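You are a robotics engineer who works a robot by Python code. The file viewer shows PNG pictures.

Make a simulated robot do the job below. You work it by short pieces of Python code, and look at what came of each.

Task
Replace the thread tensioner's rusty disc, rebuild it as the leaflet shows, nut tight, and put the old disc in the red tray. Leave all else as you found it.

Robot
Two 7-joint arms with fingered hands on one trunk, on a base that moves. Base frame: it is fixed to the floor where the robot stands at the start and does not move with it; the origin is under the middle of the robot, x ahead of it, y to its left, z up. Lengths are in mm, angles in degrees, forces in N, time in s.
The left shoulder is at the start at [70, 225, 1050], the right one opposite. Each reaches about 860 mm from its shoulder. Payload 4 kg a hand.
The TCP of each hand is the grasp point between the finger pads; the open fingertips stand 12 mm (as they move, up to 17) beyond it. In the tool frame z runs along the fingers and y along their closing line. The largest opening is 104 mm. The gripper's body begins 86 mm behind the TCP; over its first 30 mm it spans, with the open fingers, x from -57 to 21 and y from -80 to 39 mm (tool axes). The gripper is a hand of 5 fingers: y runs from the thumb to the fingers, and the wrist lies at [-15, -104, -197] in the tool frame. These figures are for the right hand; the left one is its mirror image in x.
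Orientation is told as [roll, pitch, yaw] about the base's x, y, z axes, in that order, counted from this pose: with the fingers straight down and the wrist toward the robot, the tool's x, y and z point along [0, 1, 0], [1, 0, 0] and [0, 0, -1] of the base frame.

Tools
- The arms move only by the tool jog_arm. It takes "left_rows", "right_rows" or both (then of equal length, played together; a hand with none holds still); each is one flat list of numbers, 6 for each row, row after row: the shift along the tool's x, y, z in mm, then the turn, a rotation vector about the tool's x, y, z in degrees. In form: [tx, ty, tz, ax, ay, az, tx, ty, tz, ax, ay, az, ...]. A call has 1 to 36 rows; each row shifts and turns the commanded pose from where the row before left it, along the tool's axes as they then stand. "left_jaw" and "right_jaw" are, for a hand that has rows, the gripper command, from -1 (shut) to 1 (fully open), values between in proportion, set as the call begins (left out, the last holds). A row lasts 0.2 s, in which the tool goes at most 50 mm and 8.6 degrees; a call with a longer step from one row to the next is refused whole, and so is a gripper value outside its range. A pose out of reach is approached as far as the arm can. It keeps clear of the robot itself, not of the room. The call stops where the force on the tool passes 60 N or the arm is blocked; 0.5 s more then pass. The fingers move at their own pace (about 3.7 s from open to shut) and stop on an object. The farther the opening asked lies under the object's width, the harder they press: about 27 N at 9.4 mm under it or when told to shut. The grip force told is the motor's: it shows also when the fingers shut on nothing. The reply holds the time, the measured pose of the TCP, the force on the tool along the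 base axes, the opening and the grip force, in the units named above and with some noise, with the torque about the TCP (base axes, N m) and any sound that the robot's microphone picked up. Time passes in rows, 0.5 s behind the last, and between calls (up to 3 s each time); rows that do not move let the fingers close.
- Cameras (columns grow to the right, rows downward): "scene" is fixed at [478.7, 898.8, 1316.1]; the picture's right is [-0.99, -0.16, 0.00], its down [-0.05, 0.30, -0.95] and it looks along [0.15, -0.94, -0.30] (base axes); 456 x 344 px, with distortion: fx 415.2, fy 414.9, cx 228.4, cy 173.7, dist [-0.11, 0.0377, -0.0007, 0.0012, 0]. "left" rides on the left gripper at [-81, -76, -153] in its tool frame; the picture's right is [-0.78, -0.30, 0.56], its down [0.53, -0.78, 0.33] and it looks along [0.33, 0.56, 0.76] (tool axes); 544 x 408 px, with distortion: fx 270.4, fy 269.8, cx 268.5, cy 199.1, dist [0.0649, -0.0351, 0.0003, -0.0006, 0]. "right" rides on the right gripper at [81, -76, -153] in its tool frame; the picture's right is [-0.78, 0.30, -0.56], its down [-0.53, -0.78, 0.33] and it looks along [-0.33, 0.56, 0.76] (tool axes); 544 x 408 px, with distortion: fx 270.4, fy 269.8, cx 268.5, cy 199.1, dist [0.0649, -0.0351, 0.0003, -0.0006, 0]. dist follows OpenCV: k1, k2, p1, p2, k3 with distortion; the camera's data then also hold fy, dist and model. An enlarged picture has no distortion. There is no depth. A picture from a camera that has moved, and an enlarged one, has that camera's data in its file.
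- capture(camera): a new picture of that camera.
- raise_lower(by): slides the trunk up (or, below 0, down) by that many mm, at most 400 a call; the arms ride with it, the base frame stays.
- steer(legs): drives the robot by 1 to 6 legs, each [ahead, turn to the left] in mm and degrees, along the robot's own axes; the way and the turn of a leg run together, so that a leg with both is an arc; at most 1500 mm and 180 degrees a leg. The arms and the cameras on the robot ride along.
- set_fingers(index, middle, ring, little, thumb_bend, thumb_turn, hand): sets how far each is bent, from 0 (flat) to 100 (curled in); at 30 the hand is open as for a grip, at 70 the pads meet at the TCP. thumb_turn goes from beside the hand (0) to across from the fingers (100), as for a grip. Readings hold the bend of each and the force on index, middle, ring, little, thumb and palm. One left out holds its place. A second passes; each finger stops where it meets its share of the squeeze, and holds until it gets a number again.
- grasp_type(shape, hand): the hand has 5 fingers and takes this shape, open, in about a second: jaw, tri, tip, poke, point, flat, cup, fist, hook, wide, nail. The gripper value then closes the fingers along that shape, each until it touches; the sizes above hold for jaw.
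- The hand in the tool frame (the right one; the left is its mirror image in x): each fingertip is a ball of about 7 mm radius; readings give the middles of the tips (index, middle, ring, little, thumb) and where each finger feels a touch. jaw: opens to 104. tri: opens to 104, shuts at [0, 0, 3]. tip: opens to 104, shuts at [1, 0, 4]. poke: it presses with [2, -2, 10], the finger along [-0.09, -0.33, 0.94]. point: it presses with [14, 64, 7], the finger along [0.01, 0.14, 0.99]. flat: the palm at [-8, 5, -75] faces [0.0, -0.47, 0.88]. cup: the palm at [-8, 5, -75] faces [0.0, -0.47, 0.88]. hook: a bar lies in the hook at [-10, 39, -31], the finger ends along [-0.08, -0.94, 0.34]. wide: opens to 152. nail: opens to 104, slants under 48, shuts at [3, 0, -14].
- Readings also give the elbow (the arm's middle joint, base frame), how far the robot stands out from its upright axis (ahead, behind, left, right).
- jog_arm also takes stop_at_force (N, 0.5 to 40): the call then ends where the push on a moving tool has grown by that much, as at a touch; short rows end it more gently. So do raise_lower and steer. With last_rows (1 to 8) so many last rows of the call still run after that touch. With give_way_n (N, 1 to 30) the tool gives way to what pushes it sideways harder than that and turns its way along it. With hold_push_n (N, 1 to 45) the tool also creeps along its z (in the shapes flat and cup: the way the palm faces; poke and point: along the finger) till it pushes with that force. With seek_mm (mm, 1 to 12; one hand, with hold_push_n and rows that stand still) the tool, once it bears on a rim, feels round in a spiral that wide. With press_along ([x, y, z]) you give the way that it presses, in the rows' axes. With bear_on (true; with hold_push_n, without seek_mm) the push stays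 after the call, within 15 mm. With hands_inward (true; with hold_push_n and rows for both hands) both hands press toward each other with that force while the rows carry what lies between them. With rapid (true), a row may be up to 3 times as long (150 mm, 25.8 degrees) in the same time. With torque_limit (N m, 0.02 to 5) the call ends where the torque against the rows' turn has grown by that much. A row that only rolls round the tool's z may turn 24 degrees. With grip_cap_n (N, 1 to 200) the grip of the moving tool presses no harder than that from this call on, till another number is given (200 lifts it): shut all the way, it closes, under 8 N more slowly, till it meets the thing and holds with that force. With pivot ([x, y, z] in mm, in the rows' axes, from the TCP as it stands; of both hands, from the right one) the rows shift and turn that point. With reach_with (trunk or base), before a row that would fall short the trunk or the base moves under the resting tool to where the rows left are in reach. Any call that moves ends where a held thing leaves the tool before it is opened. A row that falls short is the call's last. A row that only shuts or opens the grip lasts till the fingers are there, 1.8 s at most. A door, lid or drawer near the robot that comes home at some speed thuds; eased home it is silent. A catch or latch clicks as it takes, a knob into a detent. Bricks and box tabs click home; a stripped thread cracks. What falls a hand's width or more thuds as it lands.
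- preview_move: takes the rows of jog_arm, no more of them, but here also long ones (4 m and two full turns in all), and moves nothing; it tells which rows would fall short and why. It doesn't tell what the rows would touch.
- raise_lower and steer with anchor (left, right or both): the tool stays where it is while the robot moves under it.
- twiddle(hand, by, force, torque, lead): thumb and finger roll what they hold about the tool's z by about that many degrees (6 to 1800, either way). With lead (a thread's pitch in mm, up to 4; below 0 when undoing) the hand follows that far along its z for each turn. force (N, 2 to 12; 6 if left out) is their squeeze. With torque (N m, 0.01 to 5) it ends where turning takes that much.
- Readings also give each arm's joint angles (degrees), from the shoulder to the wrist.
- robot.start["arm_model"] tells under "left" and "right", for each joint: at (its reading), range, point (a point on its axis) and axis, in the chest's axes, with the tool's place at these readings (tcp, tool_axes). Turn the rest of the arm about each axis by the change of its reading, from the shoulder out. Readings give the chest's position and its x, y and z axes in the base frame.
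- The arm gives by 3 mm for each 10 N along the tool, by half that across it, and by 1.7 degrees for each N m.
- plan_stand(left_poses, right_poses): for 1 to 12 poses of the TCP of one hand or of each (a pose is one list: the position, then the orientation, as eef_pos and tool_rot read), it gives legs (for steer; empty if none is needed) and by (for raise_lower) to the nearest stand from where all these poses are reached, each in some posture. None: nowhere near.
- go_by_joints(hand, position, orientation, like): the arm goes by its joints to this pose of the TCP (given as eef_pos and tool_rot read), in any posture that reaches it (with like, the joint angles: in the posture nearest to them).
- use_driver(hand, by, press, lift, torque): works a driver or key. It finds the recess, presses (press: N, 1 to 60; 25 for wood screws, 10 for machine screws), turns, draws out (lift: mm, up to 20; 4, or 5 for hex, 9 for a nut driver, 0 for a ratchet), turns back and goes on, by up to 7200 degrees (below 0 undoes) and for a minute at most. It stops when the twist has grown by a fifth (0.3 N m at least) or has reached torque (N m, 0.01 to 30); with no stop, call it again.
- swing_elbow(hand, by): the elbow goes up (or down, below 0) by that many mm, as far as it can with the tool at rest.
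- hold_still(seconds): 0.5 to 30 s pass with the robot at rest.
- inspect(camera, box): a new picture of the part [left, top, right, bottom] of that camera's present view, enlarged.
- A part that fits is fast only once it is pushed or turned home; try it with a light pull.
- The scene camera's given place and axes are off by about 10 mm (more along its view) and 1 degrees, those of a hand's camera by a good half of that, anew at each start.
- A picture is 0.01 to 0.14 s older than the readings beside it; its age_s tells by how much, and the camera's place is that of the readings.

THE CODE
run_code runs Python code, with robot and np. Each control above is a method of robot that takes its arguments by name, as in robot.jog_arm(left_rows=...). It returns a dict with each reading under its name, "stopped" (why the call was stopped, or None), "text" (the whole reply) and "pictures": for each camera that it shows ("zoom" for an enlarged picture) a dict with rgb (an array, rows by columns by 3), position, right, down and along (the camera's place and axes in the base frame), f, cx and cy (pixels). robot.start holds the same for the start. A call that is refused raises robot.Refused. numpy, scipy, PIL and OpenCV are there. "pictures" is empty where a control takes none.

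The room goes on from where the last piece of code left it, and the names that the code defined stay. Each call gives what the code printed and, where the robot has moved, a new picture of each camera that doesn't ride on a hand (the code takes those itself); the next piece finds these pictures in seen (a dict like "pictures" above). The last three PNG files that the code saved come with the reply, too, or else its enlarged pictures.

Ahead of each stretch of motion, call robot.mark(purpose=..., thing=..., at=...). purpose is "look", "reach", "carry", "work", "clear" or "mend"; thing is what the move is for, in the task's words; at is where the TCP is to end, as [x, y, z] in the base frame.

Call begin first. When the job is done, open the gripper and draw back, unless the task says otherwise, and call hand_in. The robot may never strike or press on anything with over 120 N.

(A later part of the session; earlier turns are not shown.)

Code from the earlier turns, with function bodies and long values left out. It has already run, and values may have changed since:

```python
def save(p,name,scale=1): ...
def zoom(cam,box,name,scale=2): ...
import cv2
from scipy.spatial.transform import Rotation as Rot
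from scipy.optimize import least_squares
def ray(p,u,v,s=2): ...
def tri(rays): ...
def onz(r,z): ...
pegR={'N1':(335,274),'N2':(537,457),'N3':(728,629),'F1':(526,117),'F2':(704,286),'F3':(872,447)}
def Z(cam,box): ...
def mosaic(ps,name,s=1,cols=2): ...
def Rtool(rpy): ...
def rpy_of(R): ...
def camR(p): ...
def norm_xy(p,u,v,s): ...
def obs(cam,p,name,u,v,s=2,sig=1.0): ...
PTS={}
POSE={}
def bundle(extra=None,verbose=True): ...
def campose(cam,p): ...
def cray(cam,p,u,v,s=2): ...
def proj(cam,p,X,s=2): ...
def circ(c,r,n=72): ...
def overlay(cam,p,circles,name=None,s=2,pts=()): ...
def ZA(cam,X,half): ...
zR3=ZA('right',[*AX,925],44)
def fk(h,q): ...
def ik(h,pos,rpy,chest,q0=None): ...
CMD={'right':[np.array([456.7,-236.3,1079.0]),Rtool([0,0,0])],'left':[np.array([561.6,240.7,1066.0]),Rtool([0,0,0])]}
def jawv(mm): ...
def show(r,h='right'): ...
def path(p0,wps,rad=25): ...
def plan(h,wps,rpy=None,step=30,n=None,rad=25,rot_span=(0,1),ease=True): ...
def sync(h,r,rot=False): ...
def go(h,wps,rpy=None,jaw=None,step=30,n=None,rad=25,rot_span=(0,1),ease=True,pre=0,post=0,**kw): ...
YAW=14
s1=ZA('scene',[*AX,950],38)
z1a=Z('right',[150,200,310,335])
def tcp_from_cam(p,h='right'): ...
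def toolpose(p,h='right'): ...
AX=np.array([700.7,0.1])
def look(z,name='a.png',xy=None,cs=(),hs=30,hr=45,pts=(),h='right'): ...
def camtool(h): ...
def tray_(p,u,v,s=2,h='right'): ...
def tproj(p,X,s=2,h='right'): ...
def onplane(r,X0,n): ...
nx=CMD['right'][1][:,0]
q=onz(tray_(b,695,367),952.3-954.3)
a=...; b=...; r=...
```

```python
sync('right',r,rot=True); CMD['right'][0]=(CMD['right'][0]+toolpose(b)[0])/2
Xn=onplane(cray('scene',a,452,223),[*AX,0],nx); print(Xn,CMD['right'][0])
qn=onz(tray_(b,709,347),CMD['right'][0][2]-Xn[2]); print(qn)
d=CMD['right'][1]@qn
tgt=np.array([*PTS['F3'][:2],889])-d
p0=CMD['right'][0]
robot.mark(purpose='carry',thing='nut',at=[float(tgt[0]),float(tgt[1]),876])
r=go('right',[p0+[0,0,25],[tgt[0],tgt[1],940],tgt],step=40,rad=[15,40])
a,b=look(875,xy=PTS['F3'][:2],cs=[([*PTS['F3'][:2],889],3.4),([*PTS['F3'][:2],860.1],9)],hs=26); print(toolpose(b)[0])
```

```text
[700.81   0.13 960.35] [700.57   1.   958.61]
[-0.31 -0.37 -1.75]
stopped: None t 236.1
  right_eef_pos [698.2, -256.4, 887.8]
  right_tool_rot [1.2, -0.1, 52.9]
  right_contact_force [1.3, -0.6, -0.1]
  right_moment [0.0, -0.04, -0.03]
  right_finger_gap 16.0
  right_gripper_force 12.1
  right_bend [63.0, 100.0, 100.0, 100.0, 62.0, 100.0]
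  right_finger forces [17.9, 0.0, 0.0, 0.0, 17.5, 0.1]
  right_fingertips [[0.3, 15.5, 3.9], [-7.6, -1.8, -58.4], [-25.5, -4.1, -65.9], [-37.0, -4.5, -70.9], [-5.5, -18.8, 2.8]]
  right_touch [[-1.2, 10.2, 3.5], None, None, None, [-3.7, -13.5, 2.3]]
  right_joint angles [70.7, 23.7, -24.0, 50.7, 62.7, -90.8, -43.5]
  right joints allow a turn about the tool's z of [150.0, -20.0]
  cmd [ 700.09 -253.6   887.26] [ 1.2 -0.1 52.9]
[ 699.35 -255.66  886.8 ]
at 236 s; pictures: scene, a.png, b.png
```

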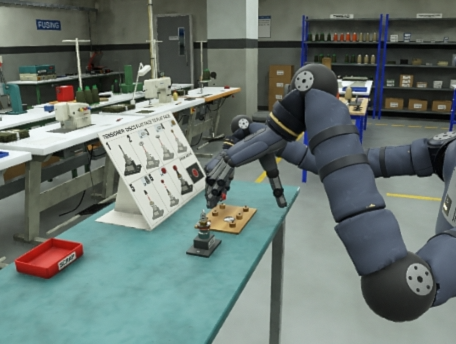

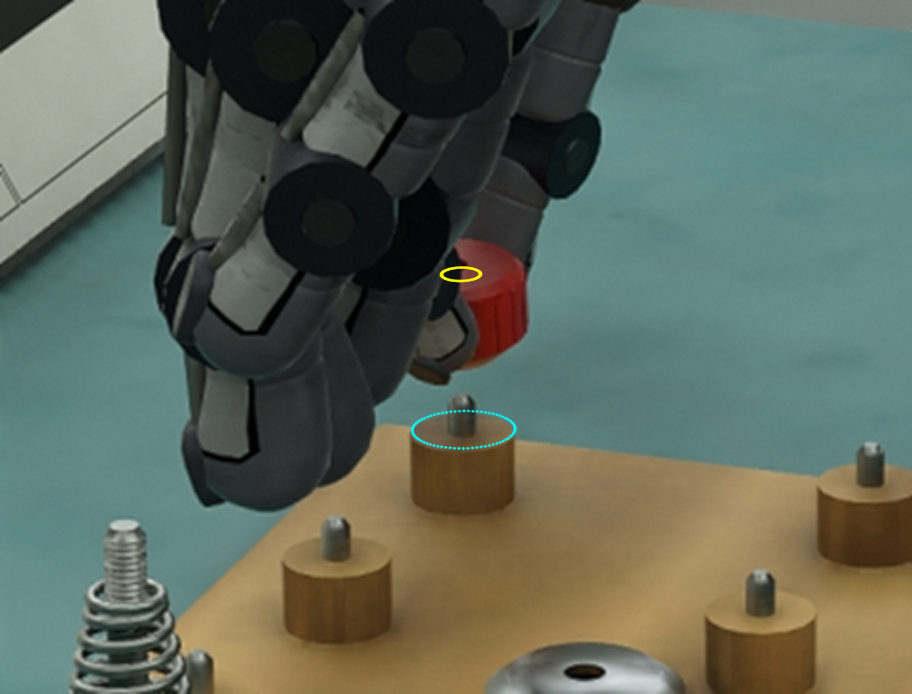

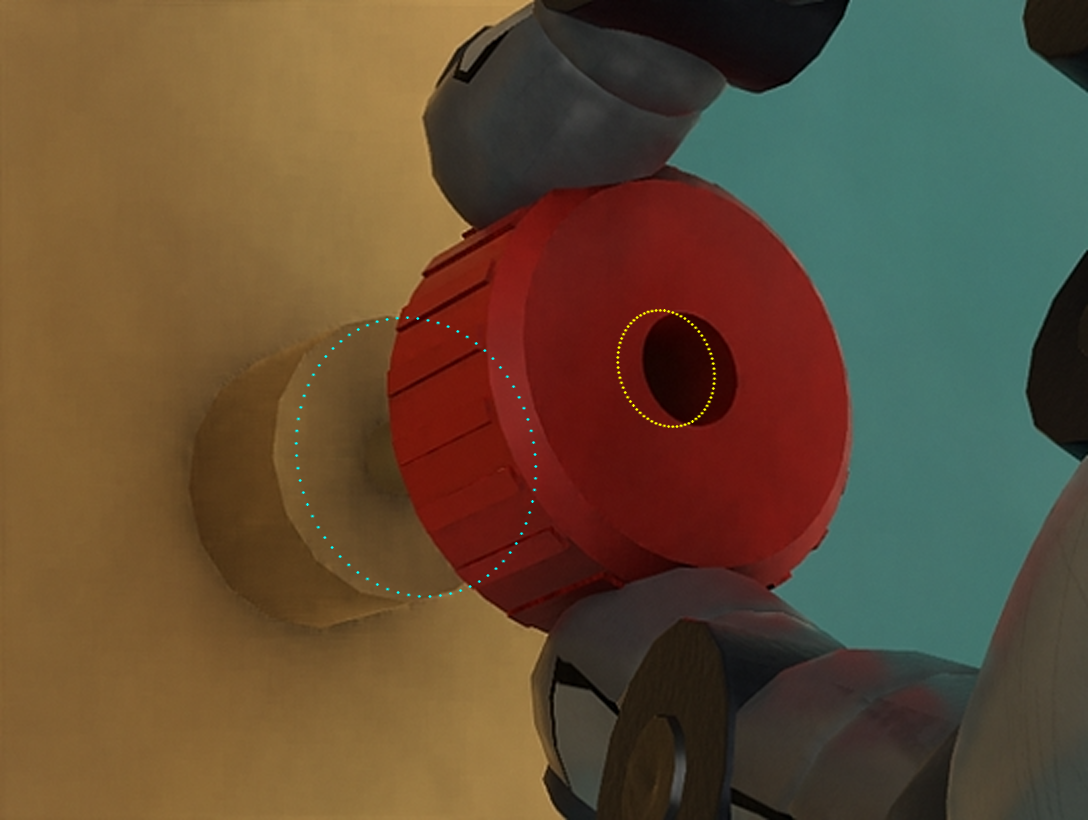

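```python
from scipy.ndimage import map_coordinates, gaussian_filter
def frame(n):
    n=np.array(n,float); n/=np.linalg.norm(n); e1=np.cross([0,1,0],n); e1/=np.linalg.norm(e1); return e1,np.cross(n,e1),n
def ring(x,dz,r,ang):
    e1,e2,n=frame([np.tan(np.radians(x[3])),np.tan(np.radians(x[4])),1]); a=np.radians(ang)
    return x[:3]+dz*n+r*(np.outer(np.cos(a),e1)+np.outer(np.sin(a),e2))
def edges(img,uv,nrm,w):
    t=np.arange(-w,w+.01,.25); P=uv[:,None,:]+t[None,:,None]*nrm[:,None,:]
    v=np.stack([map_coordinates(img[...,c],[P[...,1],P[...,0]],order=1,mode='nearest') for c in range(3)],-1)
    g=np.linalg.norm(v[:,4:]-v[:,:-4],axis=-1); tt=t[2:-2]; g=g*np.exp(-0.5*(tt/w)**2)
    k=g.argmax(1); return uv+tt[k][:,None]*nrm,g.max(1)
def fitring(items,x0,sig=(5,5,5,20,20),ws=(8,5,3,2.5),name=None):
    # items: (cam,pic,dz,r,(a0,a1)); angles counted from the side that faces the camera
    x=np.array(x0,float); x0=x.copy(); imgs={id(it[1]):gaussian_filter(it[1]['rgb'].astype(float),(.7,.7,0)) for it in items}
    for w in ws:
        D=[]
        for cam,p,dz,rr,(a0,a1) in items:
            o=campose(cam,p)[0]-x[:3]; ang=np.arange(a0,a1+.1,5)+np.degrees(np.arctan2(o[1],o[0]))
            uv=proj(cam,p,ring(x,dz,rr,ang),1); tg=proj(cam,p,ring(x,dz,rr,ang+.5),1)-uv; nr=np.c_[tg[:,1],-tg[:,0]]; nr/=np.linalg.norm(nr,axis=1)[:,None]
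            e,g=edges(imgs[id(p)],uv,nr,w if cam!='scene' else max(1.5,w/2)); D.append((cam,p,dz,rr,ang,e,nr,np.clip(g/12,0,1)))
        f=lambda y:np.concatenate([((proj(c,p,ring(y,dz,rr,ang),1)-e)*nr).sum(1)*g for c,p,dz,rr,ang,e,nr,g in D]+[(y-x0)/np.array(sig)*.5]*4)
        s=least_squares(f,x,loss='cauchy' if w<4 else 'soft_l1',f_scale=.6); x=s.x
    if name:
        ims={}
        for c,p,dz,rr,ang,e,nr,g in D:
            im=ims.setdefault(id(p),cv2.resize(p['rgb'],None,fx=1.5,fy=1.5,interpolation=cv2.INTER_CUBIC))
            for u,v in proj(c,p,ring(x,dz,rr,ang),1.5): cv2.circle(im,(int(u*16),int(v*16)),12,(255,255,0),-1,cv2.LINE_AA,4)
        mosaic(list(ims.values()),name)
    return x,round(float(np.median(np.abs(s.fun))),2)
# check the nut model on the start picture
x,e=fitring([('right',z1a,0,3.4,(0,355)),('right',z1a,0,11.7,(-100,100)),('right',z1a,-1.6,13.15,(-70,70)),('right',zR3,0,3.4,(0,355)),('right',zR3,0,11.7,(-100,100))],[*AX,950.9,0,0],ws=(2.5,2),name='c.png'); print(x,e)
c=robot.capture(camera='right')['pictures']['right']; overlay('right',c,[],'a.png',pts=[PTS[k] for k in list(pegR)+['s+','s-','new']])
print('stud top',onplane(cray('scene',a,124,524),[*AX,0],nx))
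lm=['F1','F2','N1','N2','N3','new']
zs=[ZA('right',PTS[k],25) for k in lm]
mosaic([overlay('right',p,[],s=1,pts=[PTS[k]]) for k,p in zip(lm,zs)],'b.png',cols=3)
```

```text
[700.73   0.04 950.81   1.36   0.23] 0.25
stud top [700.44   0.04 944.15]
at 236 s; pictures: c.png, a.png, b.png
```

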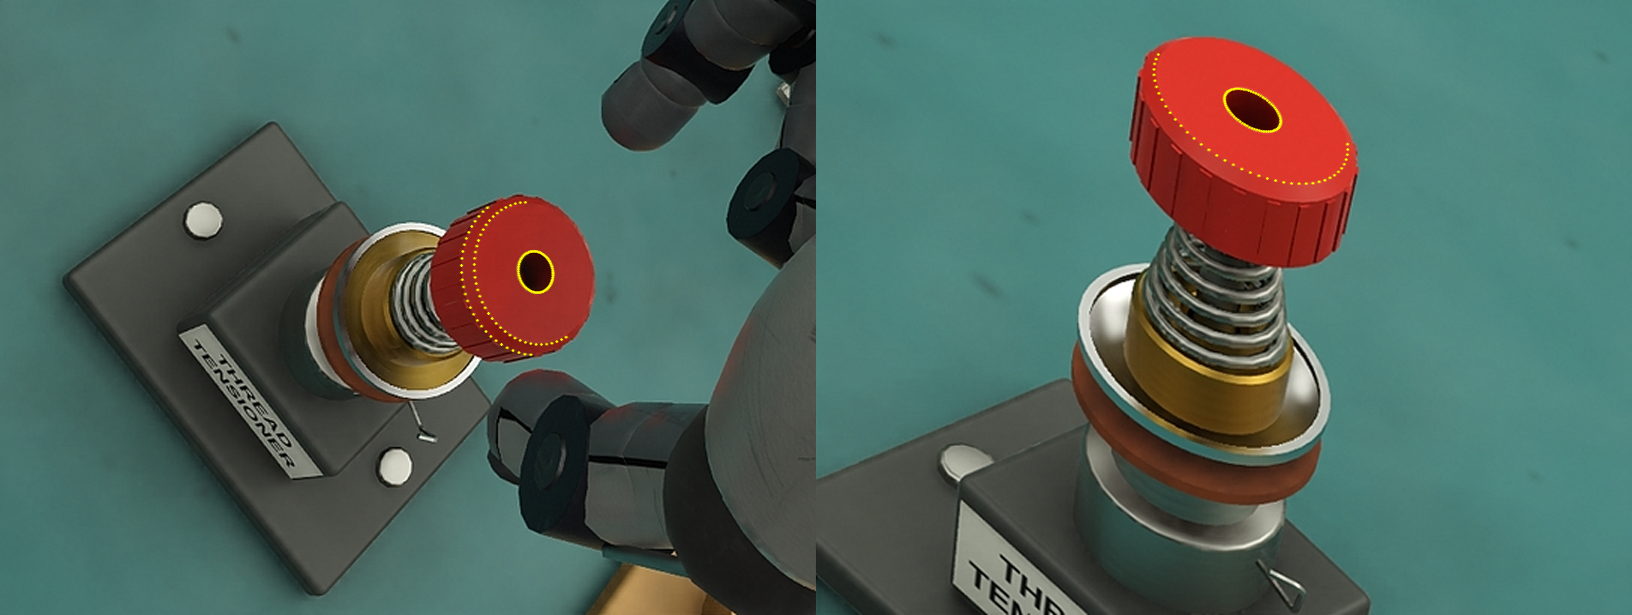

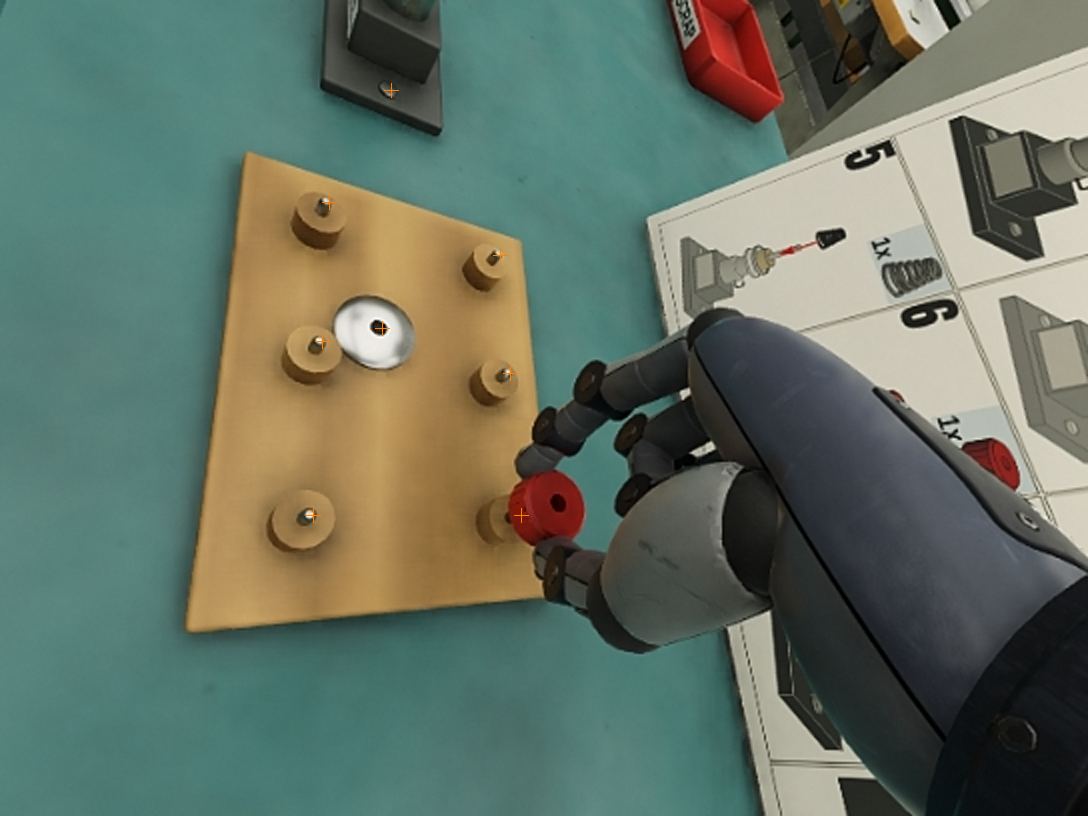

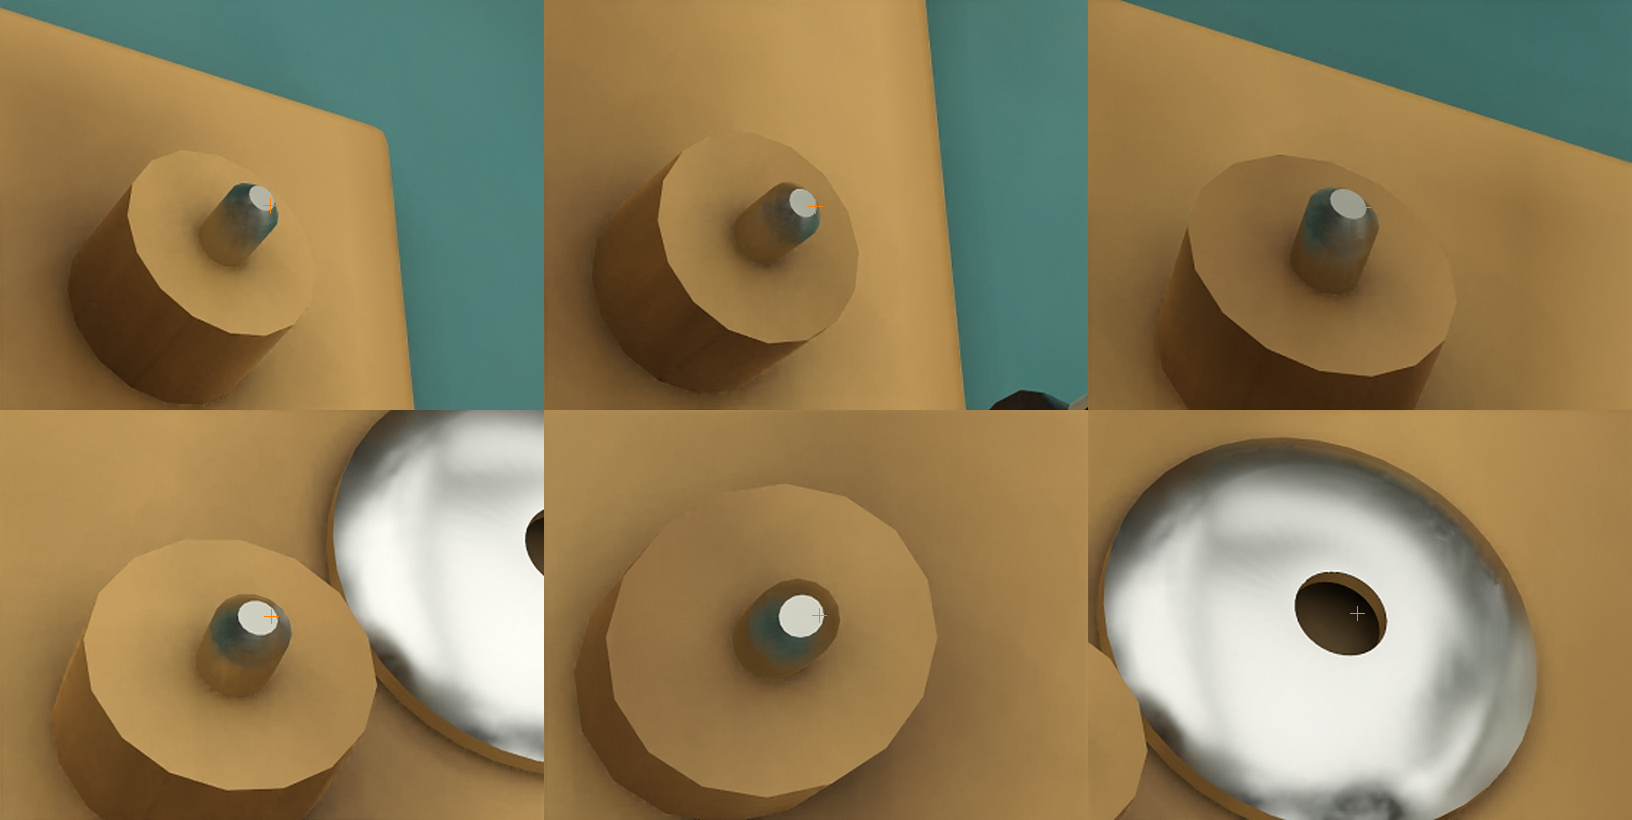

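```python
def blob(p,X,r_mm,cam='right'):
    uv=proj(cam,p,X,1)[0]; t,_=campose(cam,p); k=p['f']/np.linalg.norm(X-t)
    im=p['rgb'].astype(int); m=((im.max(2)-im.min(2)<38)&(im.min(2)>120)).astype(np.uint8)
    m=cv2.morphologyEx(m,cv2.MORPH_OPEN,np.ones((5,5),np.uint8))
    n,lab,stt,cen=cv2.connectedComponentsWithStats(m)
    A=cv2.contourArea(proj(cam,p,circ(X,r_mm),1).astype(np.float32))
    best=[(np.linalg.norm(cen[i]-uv),i) for i in range(1,n) if .6*A<stt[i,4]<1.6*A and np.linalg.norm(cen[i]-uv)<4*k]
    return cen[min(best)[1]] if best else None
for k,p in zip(lm,zs):
    uv=blob(p,PTS[k],1.2) if k!='new' else (1341-1088,614-410); print(k,uv)
    obs('right',p,k,*uv,s=1,sig=1.0)
bundle()
x,e=fitring([('right',b,0,3.4,(0,355)),('right',b,0,11.7,(-60,60)),('right',b,0,11.7,(100,160)),('right',b,-1.6,13.15,(-55,45)),('right',b,-12.4,13.15,(-40,40)),('scene',a,-12.4,13.15,(15,80)),('scene',a,-1.6,13.15,(20,90))],[700.5,-255.5,888.5,3,8],name='a.png'); print(x,e)
print('bottom',ring(x,-17,0,[0]),PTS['F3'])
def handpose(p,h='right'):
    t,R=campose(h,p); tc,Rc_=camtool(h); Rt=R@Rc_.T; return t-Rt@tc,Rt
t,Rt=handpose(b); print(t,rpy_of(Rt),Rt.T@(x[:3]-t))
```

```text
F1 [261.17 198.18]
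F2 [258.49 202.62]
N1 [259.78 203.62]
N2 [257.39 207.53]
N3 [256.86 205.64]
new (253, 204)
scene [ -5.77  -1.97 -15.89   0.46  -0.48   0.48] [1.91 1.72 2.98 0.1  0.11 0.11]
left [-3.77  3.19  6.46  0.16  0.69 -0.29] [0.78 0.77 0.89 0.13 0.14 0.1 ]
right [-3.   -5.07 -6.1  -0.28 -0.32  0.22] [0.49 0.58 0.77 0.1  0.11 0.08]
F1 [ 720.87 -136.15  866.16] [0.61 0.46 0.7 ]
F2 [ 710.19 -194.99  866.11] [0.62 0.45 0.7 ]
F3 [ 699.26 -253.98  866.12] [0.8  0.71 0.7 ]
N1 [ 647.25 -122.45  866.11] [0.57 0.48 0.69]
N2 [ 636.44 -181.39  866.11] [0.59 0.46 0.7 ]
N3 [ 625.61 -240.43  866.12] [0.63 0.47 0.7 ]
T0 [1000.91  171.86  863.85] [1.38 0.74 1.09]
T1 [991.53 112.91 863.87] [1.33 0.69 1.09]
T2 [991.56 112.74 846.04] [1.34 0.71 1.12]
T3 [1001.15  171.91  846.03] [1.39 0.76 1.12]
lab1 [684.09  23.12 867.98] [0.52 0.45 0.68]
lab2 [676.55 -16.16 867.98] [0.52 0.46 0.68]
lab3 [676.92 -16.3  849.73] [0.54 0.48 0.71]
lab4 [684.15  23.14 849.75] [0.54 0.47 0.71]
leafL [867.29 -78.72 842.46] [2.55 1.22 2.25]
new [ 663.72 -168.93  852.21] [0.6  0.46 0.72]
nut [700.41   0.05 950.74] [0.48 0.41 0.62]
s+ [706.86  35.47 848.67] [0.57 0.47 0.73]
s- [693.8  -35.61 848.66] [0.56 0.49 0.73]
rms 0.4404787728858486 []
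[ 699.92 -255.36  890.3    -7.09    8.22] 0.18
bottom [[ 702.   -257.78  873.6 ]] [ 699.26 -253.98  866.12]
[ 699.54 -255.68  886.76] [ 1.29 -0.06 53.02] [-0.04  0.49 -3.54]
at 236 s; pictures: a.png
```

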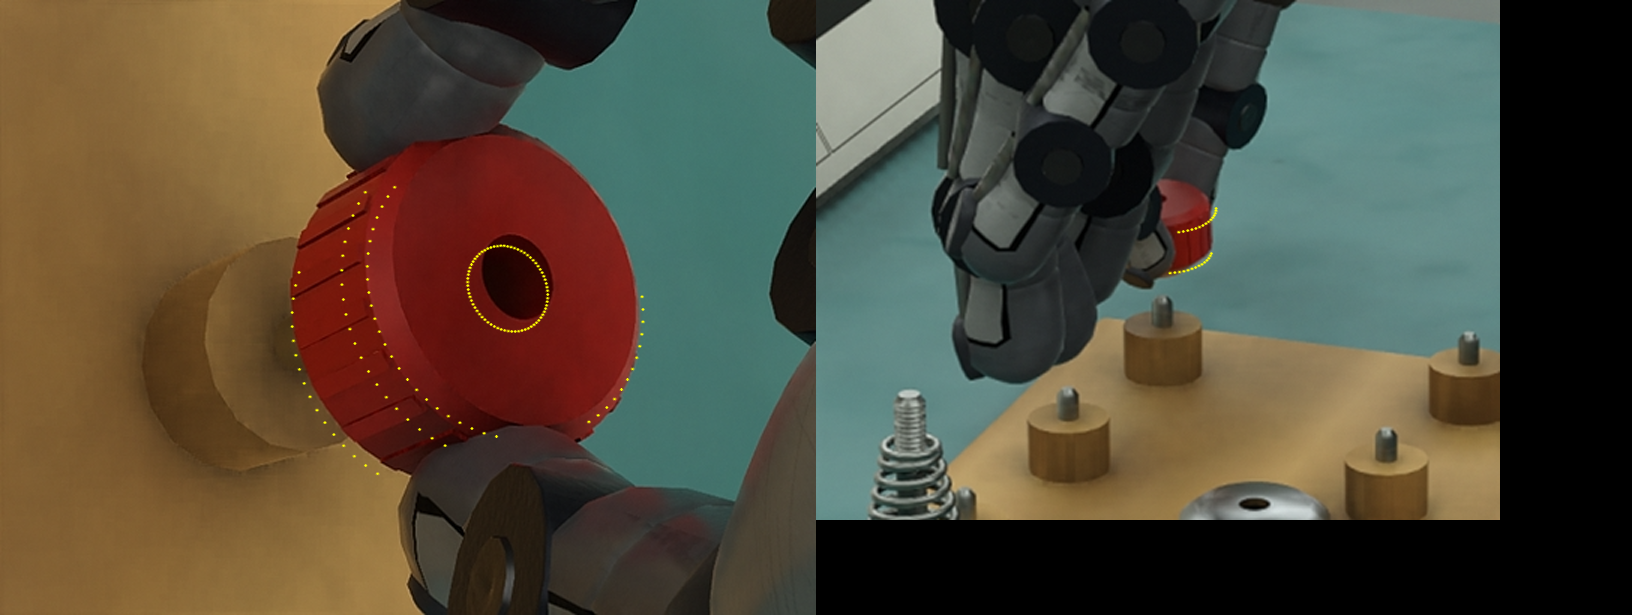

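```python
def score(items,x):
    tot=[]
    for cam,p,dz,rr,(a0,a1) in items:
        img=gaussian_filter(p['rgb'].astype(float),(.7,.7,0))
        o=campose(cam,p)[0]-x[:3]; ang=np.arange(a0,a1+.1,5)+np.degrees(np.arctan2(o[1],o[0]))
        uv=proj(cam,p,ring(x,dz,rr,ang),1); tg=proj(cam,p,ring(x,dz,rr,ang+.5),1)-uv; nr=np.c_[tg[:,1],-tg[:,0]]; nr/=np.linalg.norm(nr,axis=1)[:,None]
        tot+=list(np.sqrt(edges(img,uv,nr,1.0)[1]))
    return float(np.mean(tot))
def multifit(items,X,tilts,sig=(3,3,2,20,20),name=None):
    out=[]
    for tl in tilts:
        x,e=fitring(items,[*X,*tl],sig); out.append((score(items,x),e,x))
    out.sort(key=lambda o:-o[0])
    for o in out[:3]: print('  ',round(o[0],2),o[1],o[2])
    return fitring(items,out[0][2],sig,ws=(2.5,2),name=name)[0]
G=[(i,j) for i in (-8,0,8) for j in (-8,0,8)]
items=[('right',b,0,3.4,(0,355)),('right',b,0,11.6,(-60,60)),('right',b,0,11.6,(100,160)),('right',b,-1.5,13.1,(-55,45)),('right',b,-12.4,13.1,(-40,40)),('scene',a,-12.4,13.1,(15,80)),('scene',a,-1.5,13.1,(20,90))]
x=multifit(items,onz(cray('right',b,690,370),889),G,name='a.png')
print(x,'bottom',ring(x,-17,0,[0]),PTS['F3'],Rt.T@(x[:3]-t))
```

```text
4.59 0.24 [ 701.37 -254.62  889.93    2.87    3.87]
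   4.59 0.23 [ 701.37 -254.62  889.93    2.9     3.88]
   4.59 0.24 [ 701.37 -254.61  889.93    2.86    3.87]
[ 701.36 -254.62  889.95    2.89    3.86] bottom [[ 700.5  -255.76  873.01]] [ 699.26 -253.98  866.12] [-0.74  1.95 -3.2 ]
at 236 s; pictures: a.png
```

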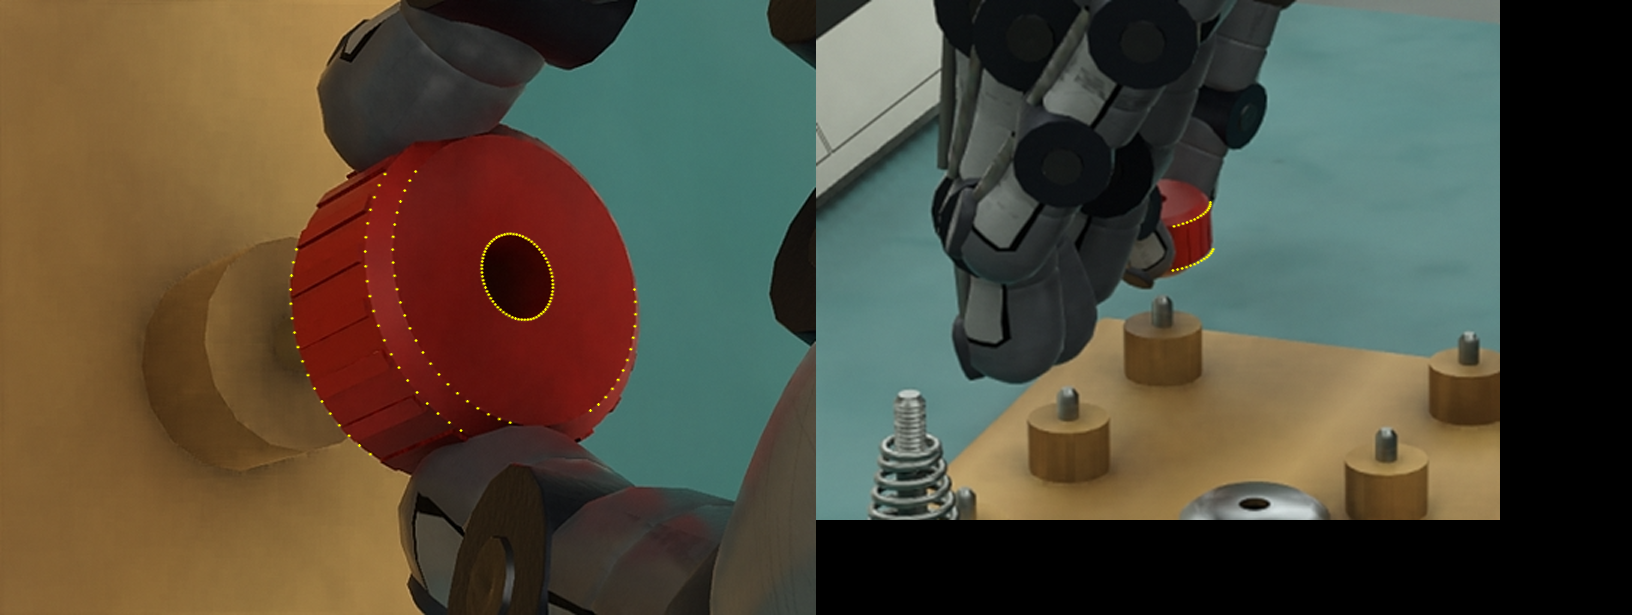

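```python
def aligned(h,x,dz,target,t_true,level=1.0):
    n=frame([np.tan(np.radians(x[3])),np.tan(np.radians(x[4])),1])[2]; ax=np.cross(n,[0,0,1]); Q=Rot.from_rotvec(ax*level).as_matrix()
    ref=ring(x,dz,0,[0])[0]; tn=np.array(target)+Q@(t_true-ref)
    return CMD[h][0]+(tn-t_true),rpy_of(Q@CMD[h][1])
p1,o1=aligned('right',x,-17,[699.4,-254.0,868],t); print(p1,o1)
r=go('right',[p1,p1-[0,0,11]],o1,n=10,rad=1,ease=False,rot_span=(0,.3),stop_at_force=3)
a,b=look(872,xy=PTS['F3'][:2],cs=[([*PTS['F3'][:2],877],3.4),([*PTS['F3'][:2],860.1],9)],hs=26)
def fixcam(p,names,h='right'):
    key=(h,tuple(np.round(p['position'],1))); POSE.pop(key,None); rays=[]; used=[]
    full=robot.capture(camera=h)['pictures'][h]
    for k in names:
        u,v=proj(h,full,PTS[k],1)[0]
        if not(8<u<536 and 8<v<400): continue
        z=ZA(h,PTS[k],28); uv=blob(z,PTS[k],1.2 if k in pegR else 4.0,h)
        if uv is not None: rays.append((z,uv,PTS[k])); used.append(k)
    if not rays: print('no landmarks'); return
    def f(y):
        POSE[key]=y; return np.r_[np.concatenate([proj(h,z,X,1)[0]-uv for z,uv,X in rays])/1.5,y/[.7,.7,.7,.05,.05,.05]]
    s=least_squares(f,np.zeros(6)); POSE[key]=s.x; print('fix',used,s.x,'res',np.abs(s.fun[:-6]*1.5).max().round(1))
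fixcam(b,['F1','F2','N1','N2','N3']); print(handpose(b)[0])
```

```text
[ 698.3  -252.76  882.16] [ 1.23 -4.91 52.9 ]
stopped: stopped in row 10 (right hand): the force on the tool changed by as much as was asked; the commanded pose now lies on the row's line, as far along as the tool got t 238.8
  right_eef_pos [698.4, -254.3, 873.9]
  right_tool_rot [1.3, -4.9, 53.0]
  right_contact_force [1.4, -1.0, 1.2]
  right_moment [-0.06, 0.0, -0.01]
  right_finger_gap 18.7
  right_gripper_force 16.4
  right_bend [63.0, 100.0, 100.0, 100.0, 62.0, 100.0]
  right_finger forces [15.2, 0.0, 0.0, 0.0, 14.8, 0.0]
  right_fingertips [[2.5, 15.2, 4.1], [-7.6, -1.8, -58.4], [-25.5, -4.1, -65.9], [-37.0, -4.5, -70.9], [1.8, -19.0, 2.8]]
  right_touch [[1.7, 12.0, 4.4], None, None, None, [0.7, -14.4, 2.9]]
  right_joint angles [66.0, 24.9, -21.0, 54.6, 65.0, -87.7, -44.2]
  right joints allow a turn about the tool's z of [160.0, -20.0]
  stopped in row 10 (right hand) the force on the tool changed by as much as was asked; the commanded pose now lies on the row's line, as far along as the tool got
  cmd [ 698.4 -254.3  873.9] [ 1.23 -4.91 52.9 ]
fix ['F1', 'F2', 'N1', 'N2', 'N3'] [ 0.12 -0.16 -0.95 -0.01  0.02 -0.01] res 0.6
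[ 698.64 -253.28  873.72]
at 239 s; pictures: scene, a.png, b.png
```

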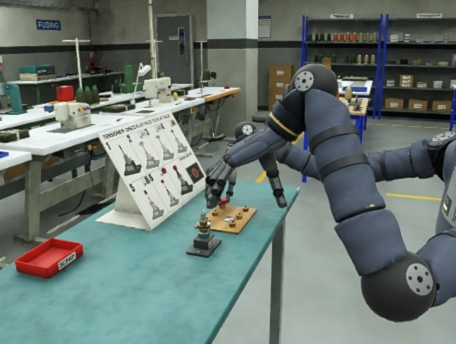

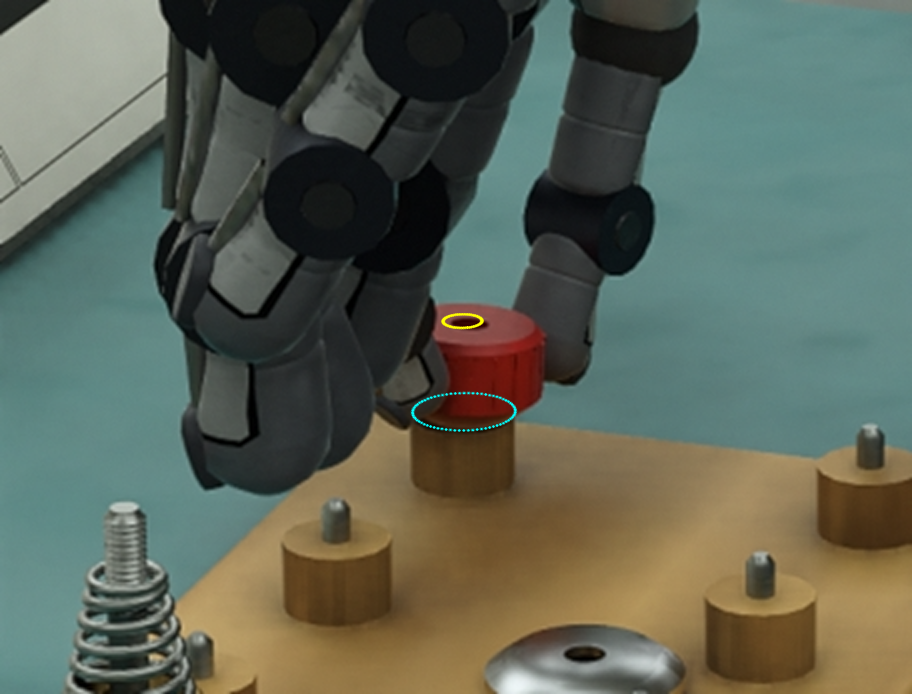

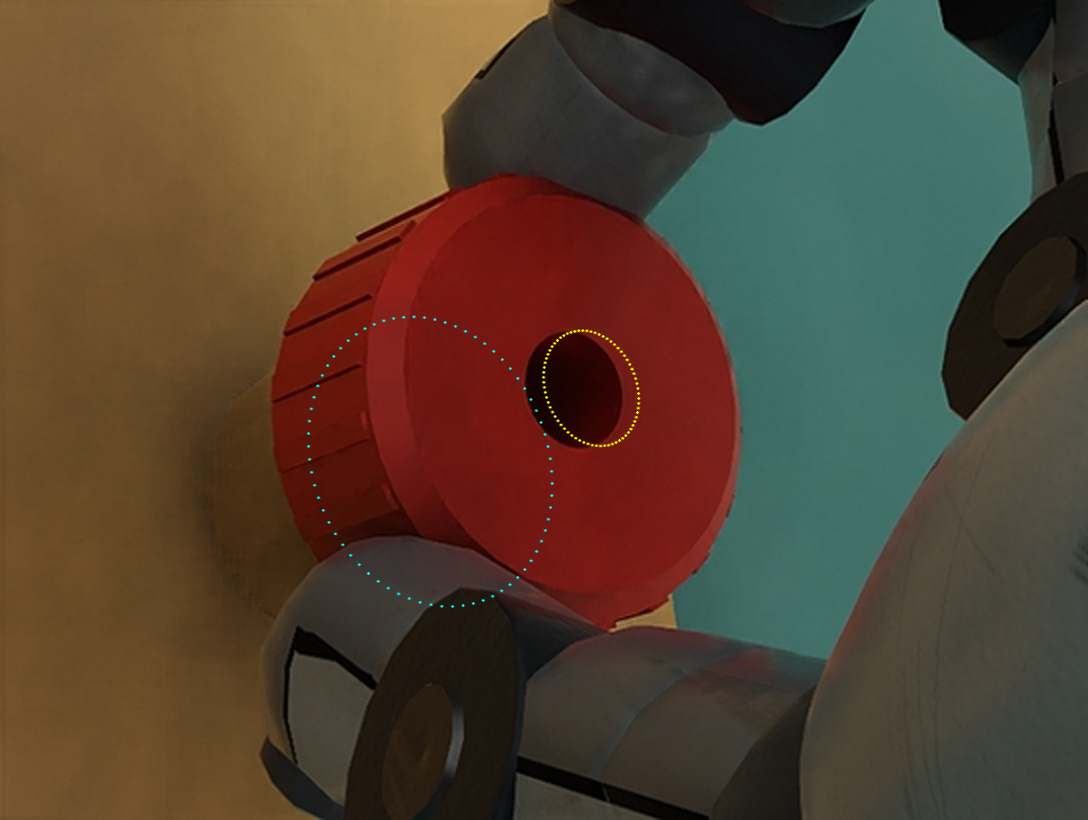

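```python
X,e=tri([cray('right',z1a,1268,318,2.5),cray('scene',s1,426,96)]); t1,R1=handpose(z1a); print('middle knuckle side in tool',R1.T@(X-t1),e)
X,e=tri([cray('right',z1a,1110,30,2.5),cray('scene',s1,272,218)]); print('index knuckle side in tool',R1.T@(X-t1),e)
AX=np.array([700.4,0.0])
CMD['right'][0]=handpose(b)[0]; p0=CMD['right'][0].copy()
robot.mark(purpose='clear',thing='nut',at=[699,-254,900])
r=robot.jog_arm(right_rows=[0.]*6*3,right_jaw=jawv(36),grip_cap_n=5); show(r)
robot.mark(purpose='reach',thing='spring',at=[*AX,927])
r=go('right',[p0+[0,0,85],[*AX,990],[*AX,950]],[0,0,YAW],step=42,rad=[55,25],rot_span=(.08,.85))
a,b=look(930,cs=[([*AX,944],3),([*AX,915],10.5)])
fixcam(b,['s+','s-','N1','F2']); t,Rt=handpose(b); print(t,rpy_of(Rt))
save(ZA('scene',PTS['F3'],26),'c.png',2)
```

```text
middle knuckle side in tool [ -1.82   3.79 -31.21] [0.17, 0.17]
index knuckle side in tool [  9.19  34.98 -10.27] [0.0, 0.0]
stopped: None t 240.4
  right_eef_pos [698.1, -253.8, 873.5]
  right_tool_rot [1.4, -4.9, 53.0]
  right_contact_force [0.5, -0.2, -1.3]
  right_mean force [0.36, -0.3, 0.31]
  right_moment [-0.01, -0.01, 0.01]
  right_finger_gap 38.0
  right_gripper_force 0.0
  right_bend [56.0, 93.0, 95.0, 96.0, 56.0, 100.0]
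  right_finger forces [0.0, 0.1, 0.0, 0.1, 0.0, 0.0]
  right_fingertips [[1.2, 25.8, 4.4], [-8.4, -3.6, -47.3], [-26.2, -7.4, -54.7], [-35.8, -9.6, -62.6], [0.6, -26.1, 3.3]]
  right_joint angles [66.0, 24.9, -21.0, 54.7, 65.0, -87.7, -44.2]
  right joints allow a turn about the tool's z of [160.0, -20.0]
  cmd [ 698.64 -253.28  873.72] [ 1.23 -4.91 52.9 ]
stopped: None t 243.3
  right_eef_pos [701.1, -0.1, 950.8]
  right_tool_rot [0.1, 0.1, 14.2]
  right_contact_force [0.8, 0.4, -0.4]
  right_moment [0.01, 0.04, 0.02]
  right_finger_gap 38.0
  right_gripper_force 0.1
  right_bend [56.0, 93.0, 95.0, 96.0, 56.0, 100.0]
  right_finger forces [0.0, 0.0, 0.0, 0.1, 0.0, 0.0]
  right_fingertips [[1.2, 25.8, 4.4], [-8.7, -3.7, -47.3], [-26.2, -7.4, -54.7], [-35.8, -9.6, -62.6], [0.6, -26.1, 3.3]]
  right_joint angles [76.6, -1.2, -38.4, 60.6, 30.2, -89.8, 22.4]
  right joints allow a turn about the tool's z of [60.0, -60.0]
  cmd [700.4   0.  950. ] [ 0.  0. 14.]
fix ['s+', 's-', 'F2'] [ 0.04 -0.08  0.24  0.01 -0.   -0.02] res 0.8
[701.44  -0.56 949.81] [-0.02  0.04 14.24]
at 243 s; pictures: scene, a.png, b.png, c.png
```

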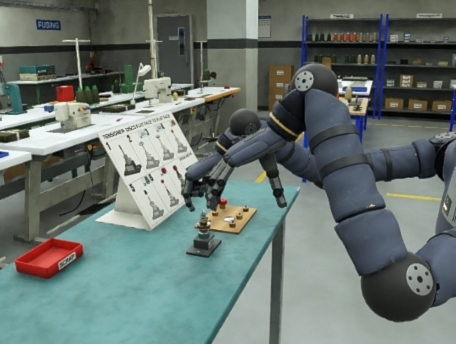

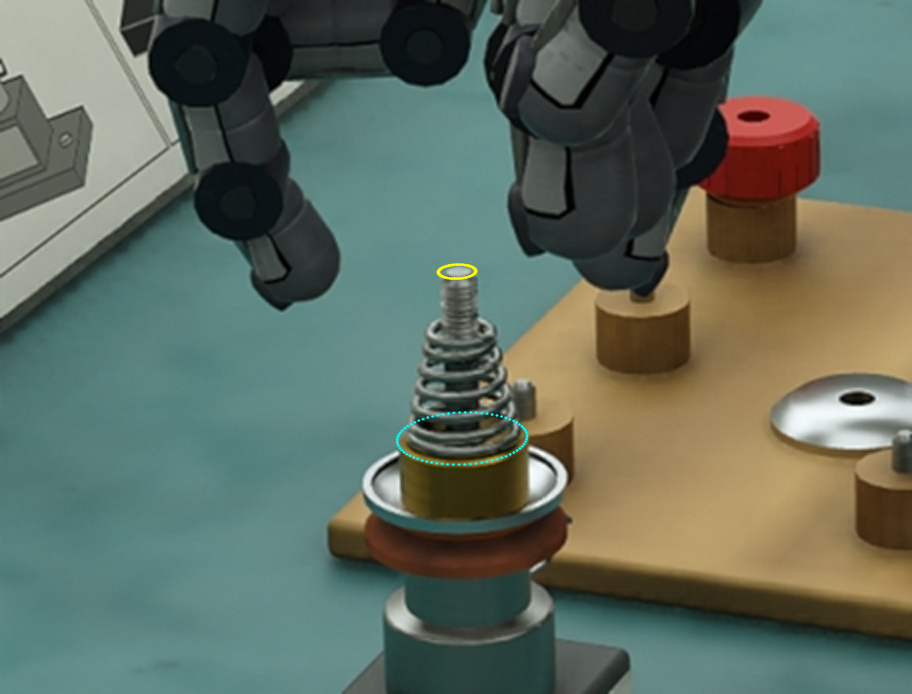

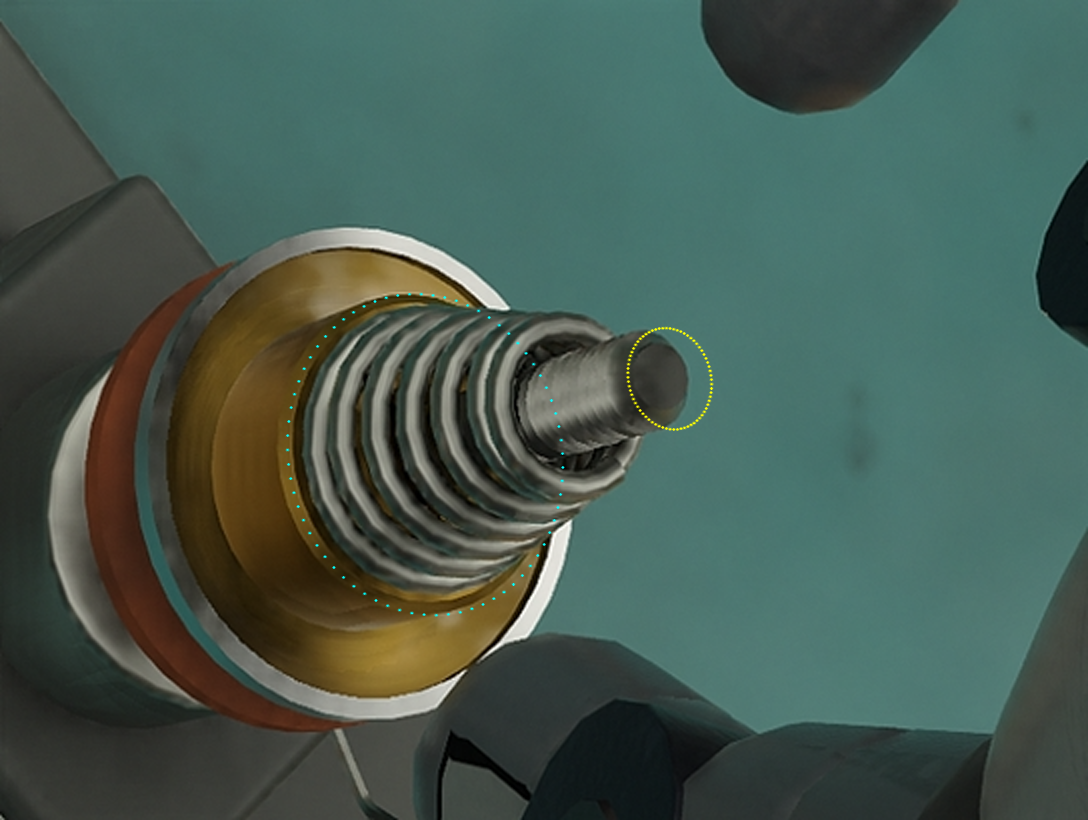

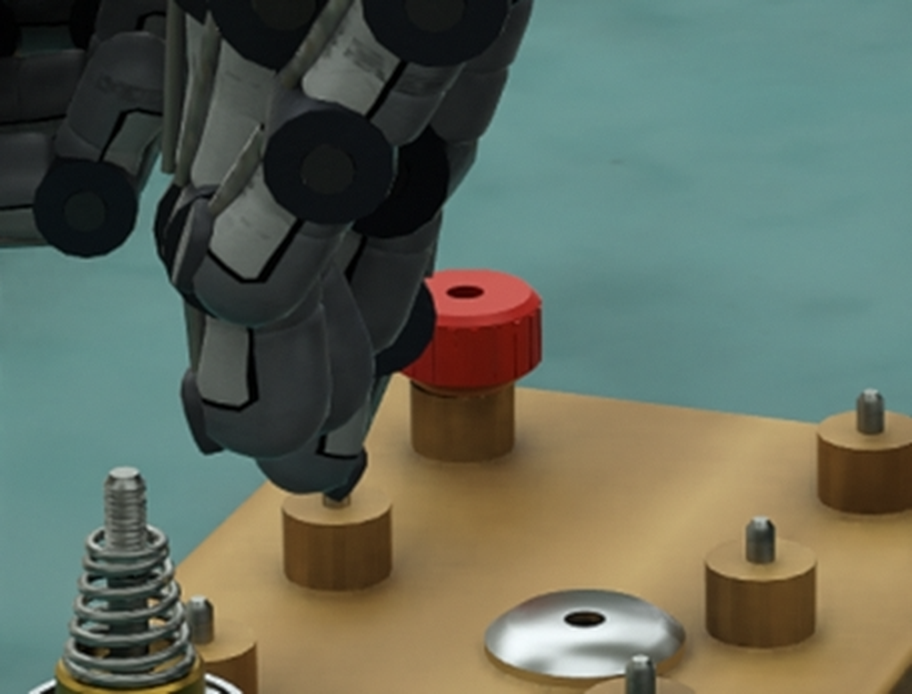

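```python
print(tri([cray('scene',a,458,271),cray('right',b,660,380)]))
r=go('right',CMD['right'][0]+[-0.5,0.2,-23],jaw=24,step=10)
r=robot.jog_arm(right_rows=[0.]*6*2,right_jaw=-1,grip_cap_n=4); show(r)
a,b=look(925,cs=[([*AX,915],10.5)])
fixcam(b,['s+','s-','N1','F2']); t,Rt=handpose(b); print(t,rpy_of(Rt))
```

```text
(array([700.03,   0.29, 944.11]), [0.07, 0.07])
stopped: None t 244.6
  right_eef_pos [699.7, -0.0, 926.7]
  right_tool_rot [0.1, 0.1, 14.2]
  right_contact_force [0.1, 0.2, 0.3]
  right_moment [-0.04, -0.03, -0.01]
  right_finger_gap 24.5
  right_gripper_force 0.0
  right_bend [62.0, 94.0, 96.0, 97.0, 61.0, 100.0]
  right_finger forces [0.1, 0.0, 0.1, 0.0, 0.0, 0.1]
  right_fingertips [[0.4, 18.1, 2.4], [-8.5, -4.6, -48.7], [-25.3, -6.9, -56.4], [-36.9, -7.4, -62.8], [-0.4, -16.9, 1.8]]
  right_joint angles [73.6, -0.5, -39.0, 62.5, 29.3, -88.5, 23.0]
  right joints allow a turn about the tool's z of [60.0, -60.0]
  cmd [699.9   0.2 927. ] [ 0.  0. 14.]
stopped: None t 245.9
  right_eef_pos [699.8, 0.2, 927.0]
  right_tool_rot [0.1, 0.1, 14.2]
  right_contact_force [1.2, 0.3, 0.5]
  right_mean force [0.03, -0.25, 0.03]
  right_moment [-0.02, -0.02, 0.03]
  right_finger_gap 17.1
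  right_gripper_force 4.2
  right_bend [65.0, 97.0, 98.0, 100.0, 63.0, 100.0]
  right_finger forces [3.1, 0.1, 0.0, 0.1, 3.0, 0.0]
  right_fingertips [[0.8, 13.1, 3.7], [-7.6, -2.7, -53.2], [-25.0, -8.2, -60.3], [-36.3, -8.8, -67.1], [0.0, -14.9, 1.4]]
  right_touch [[0.8, 8.3, 5.4], None, None, None, [1.0, -9.0, 4.0]]
  right_joint angles [73.7, -0.5, -39.0, 62.5, 29.3, -88.5, 23.0]
  right joints allow a turn about the tool's z of [60.0, -60.0]
  cmd [699.9   0.2 927. ] [ 0.  0. 14.]
fix ['s+', 's-', 'F2'] [ 1.41  0.14 -0.8   0.03 -0.02  0.02] res 0.7
[700.28  -0.62 925.6 ] [ 0.02  0.05 14.26]
at 246 s; pictures: scene, a.png, b.png
```

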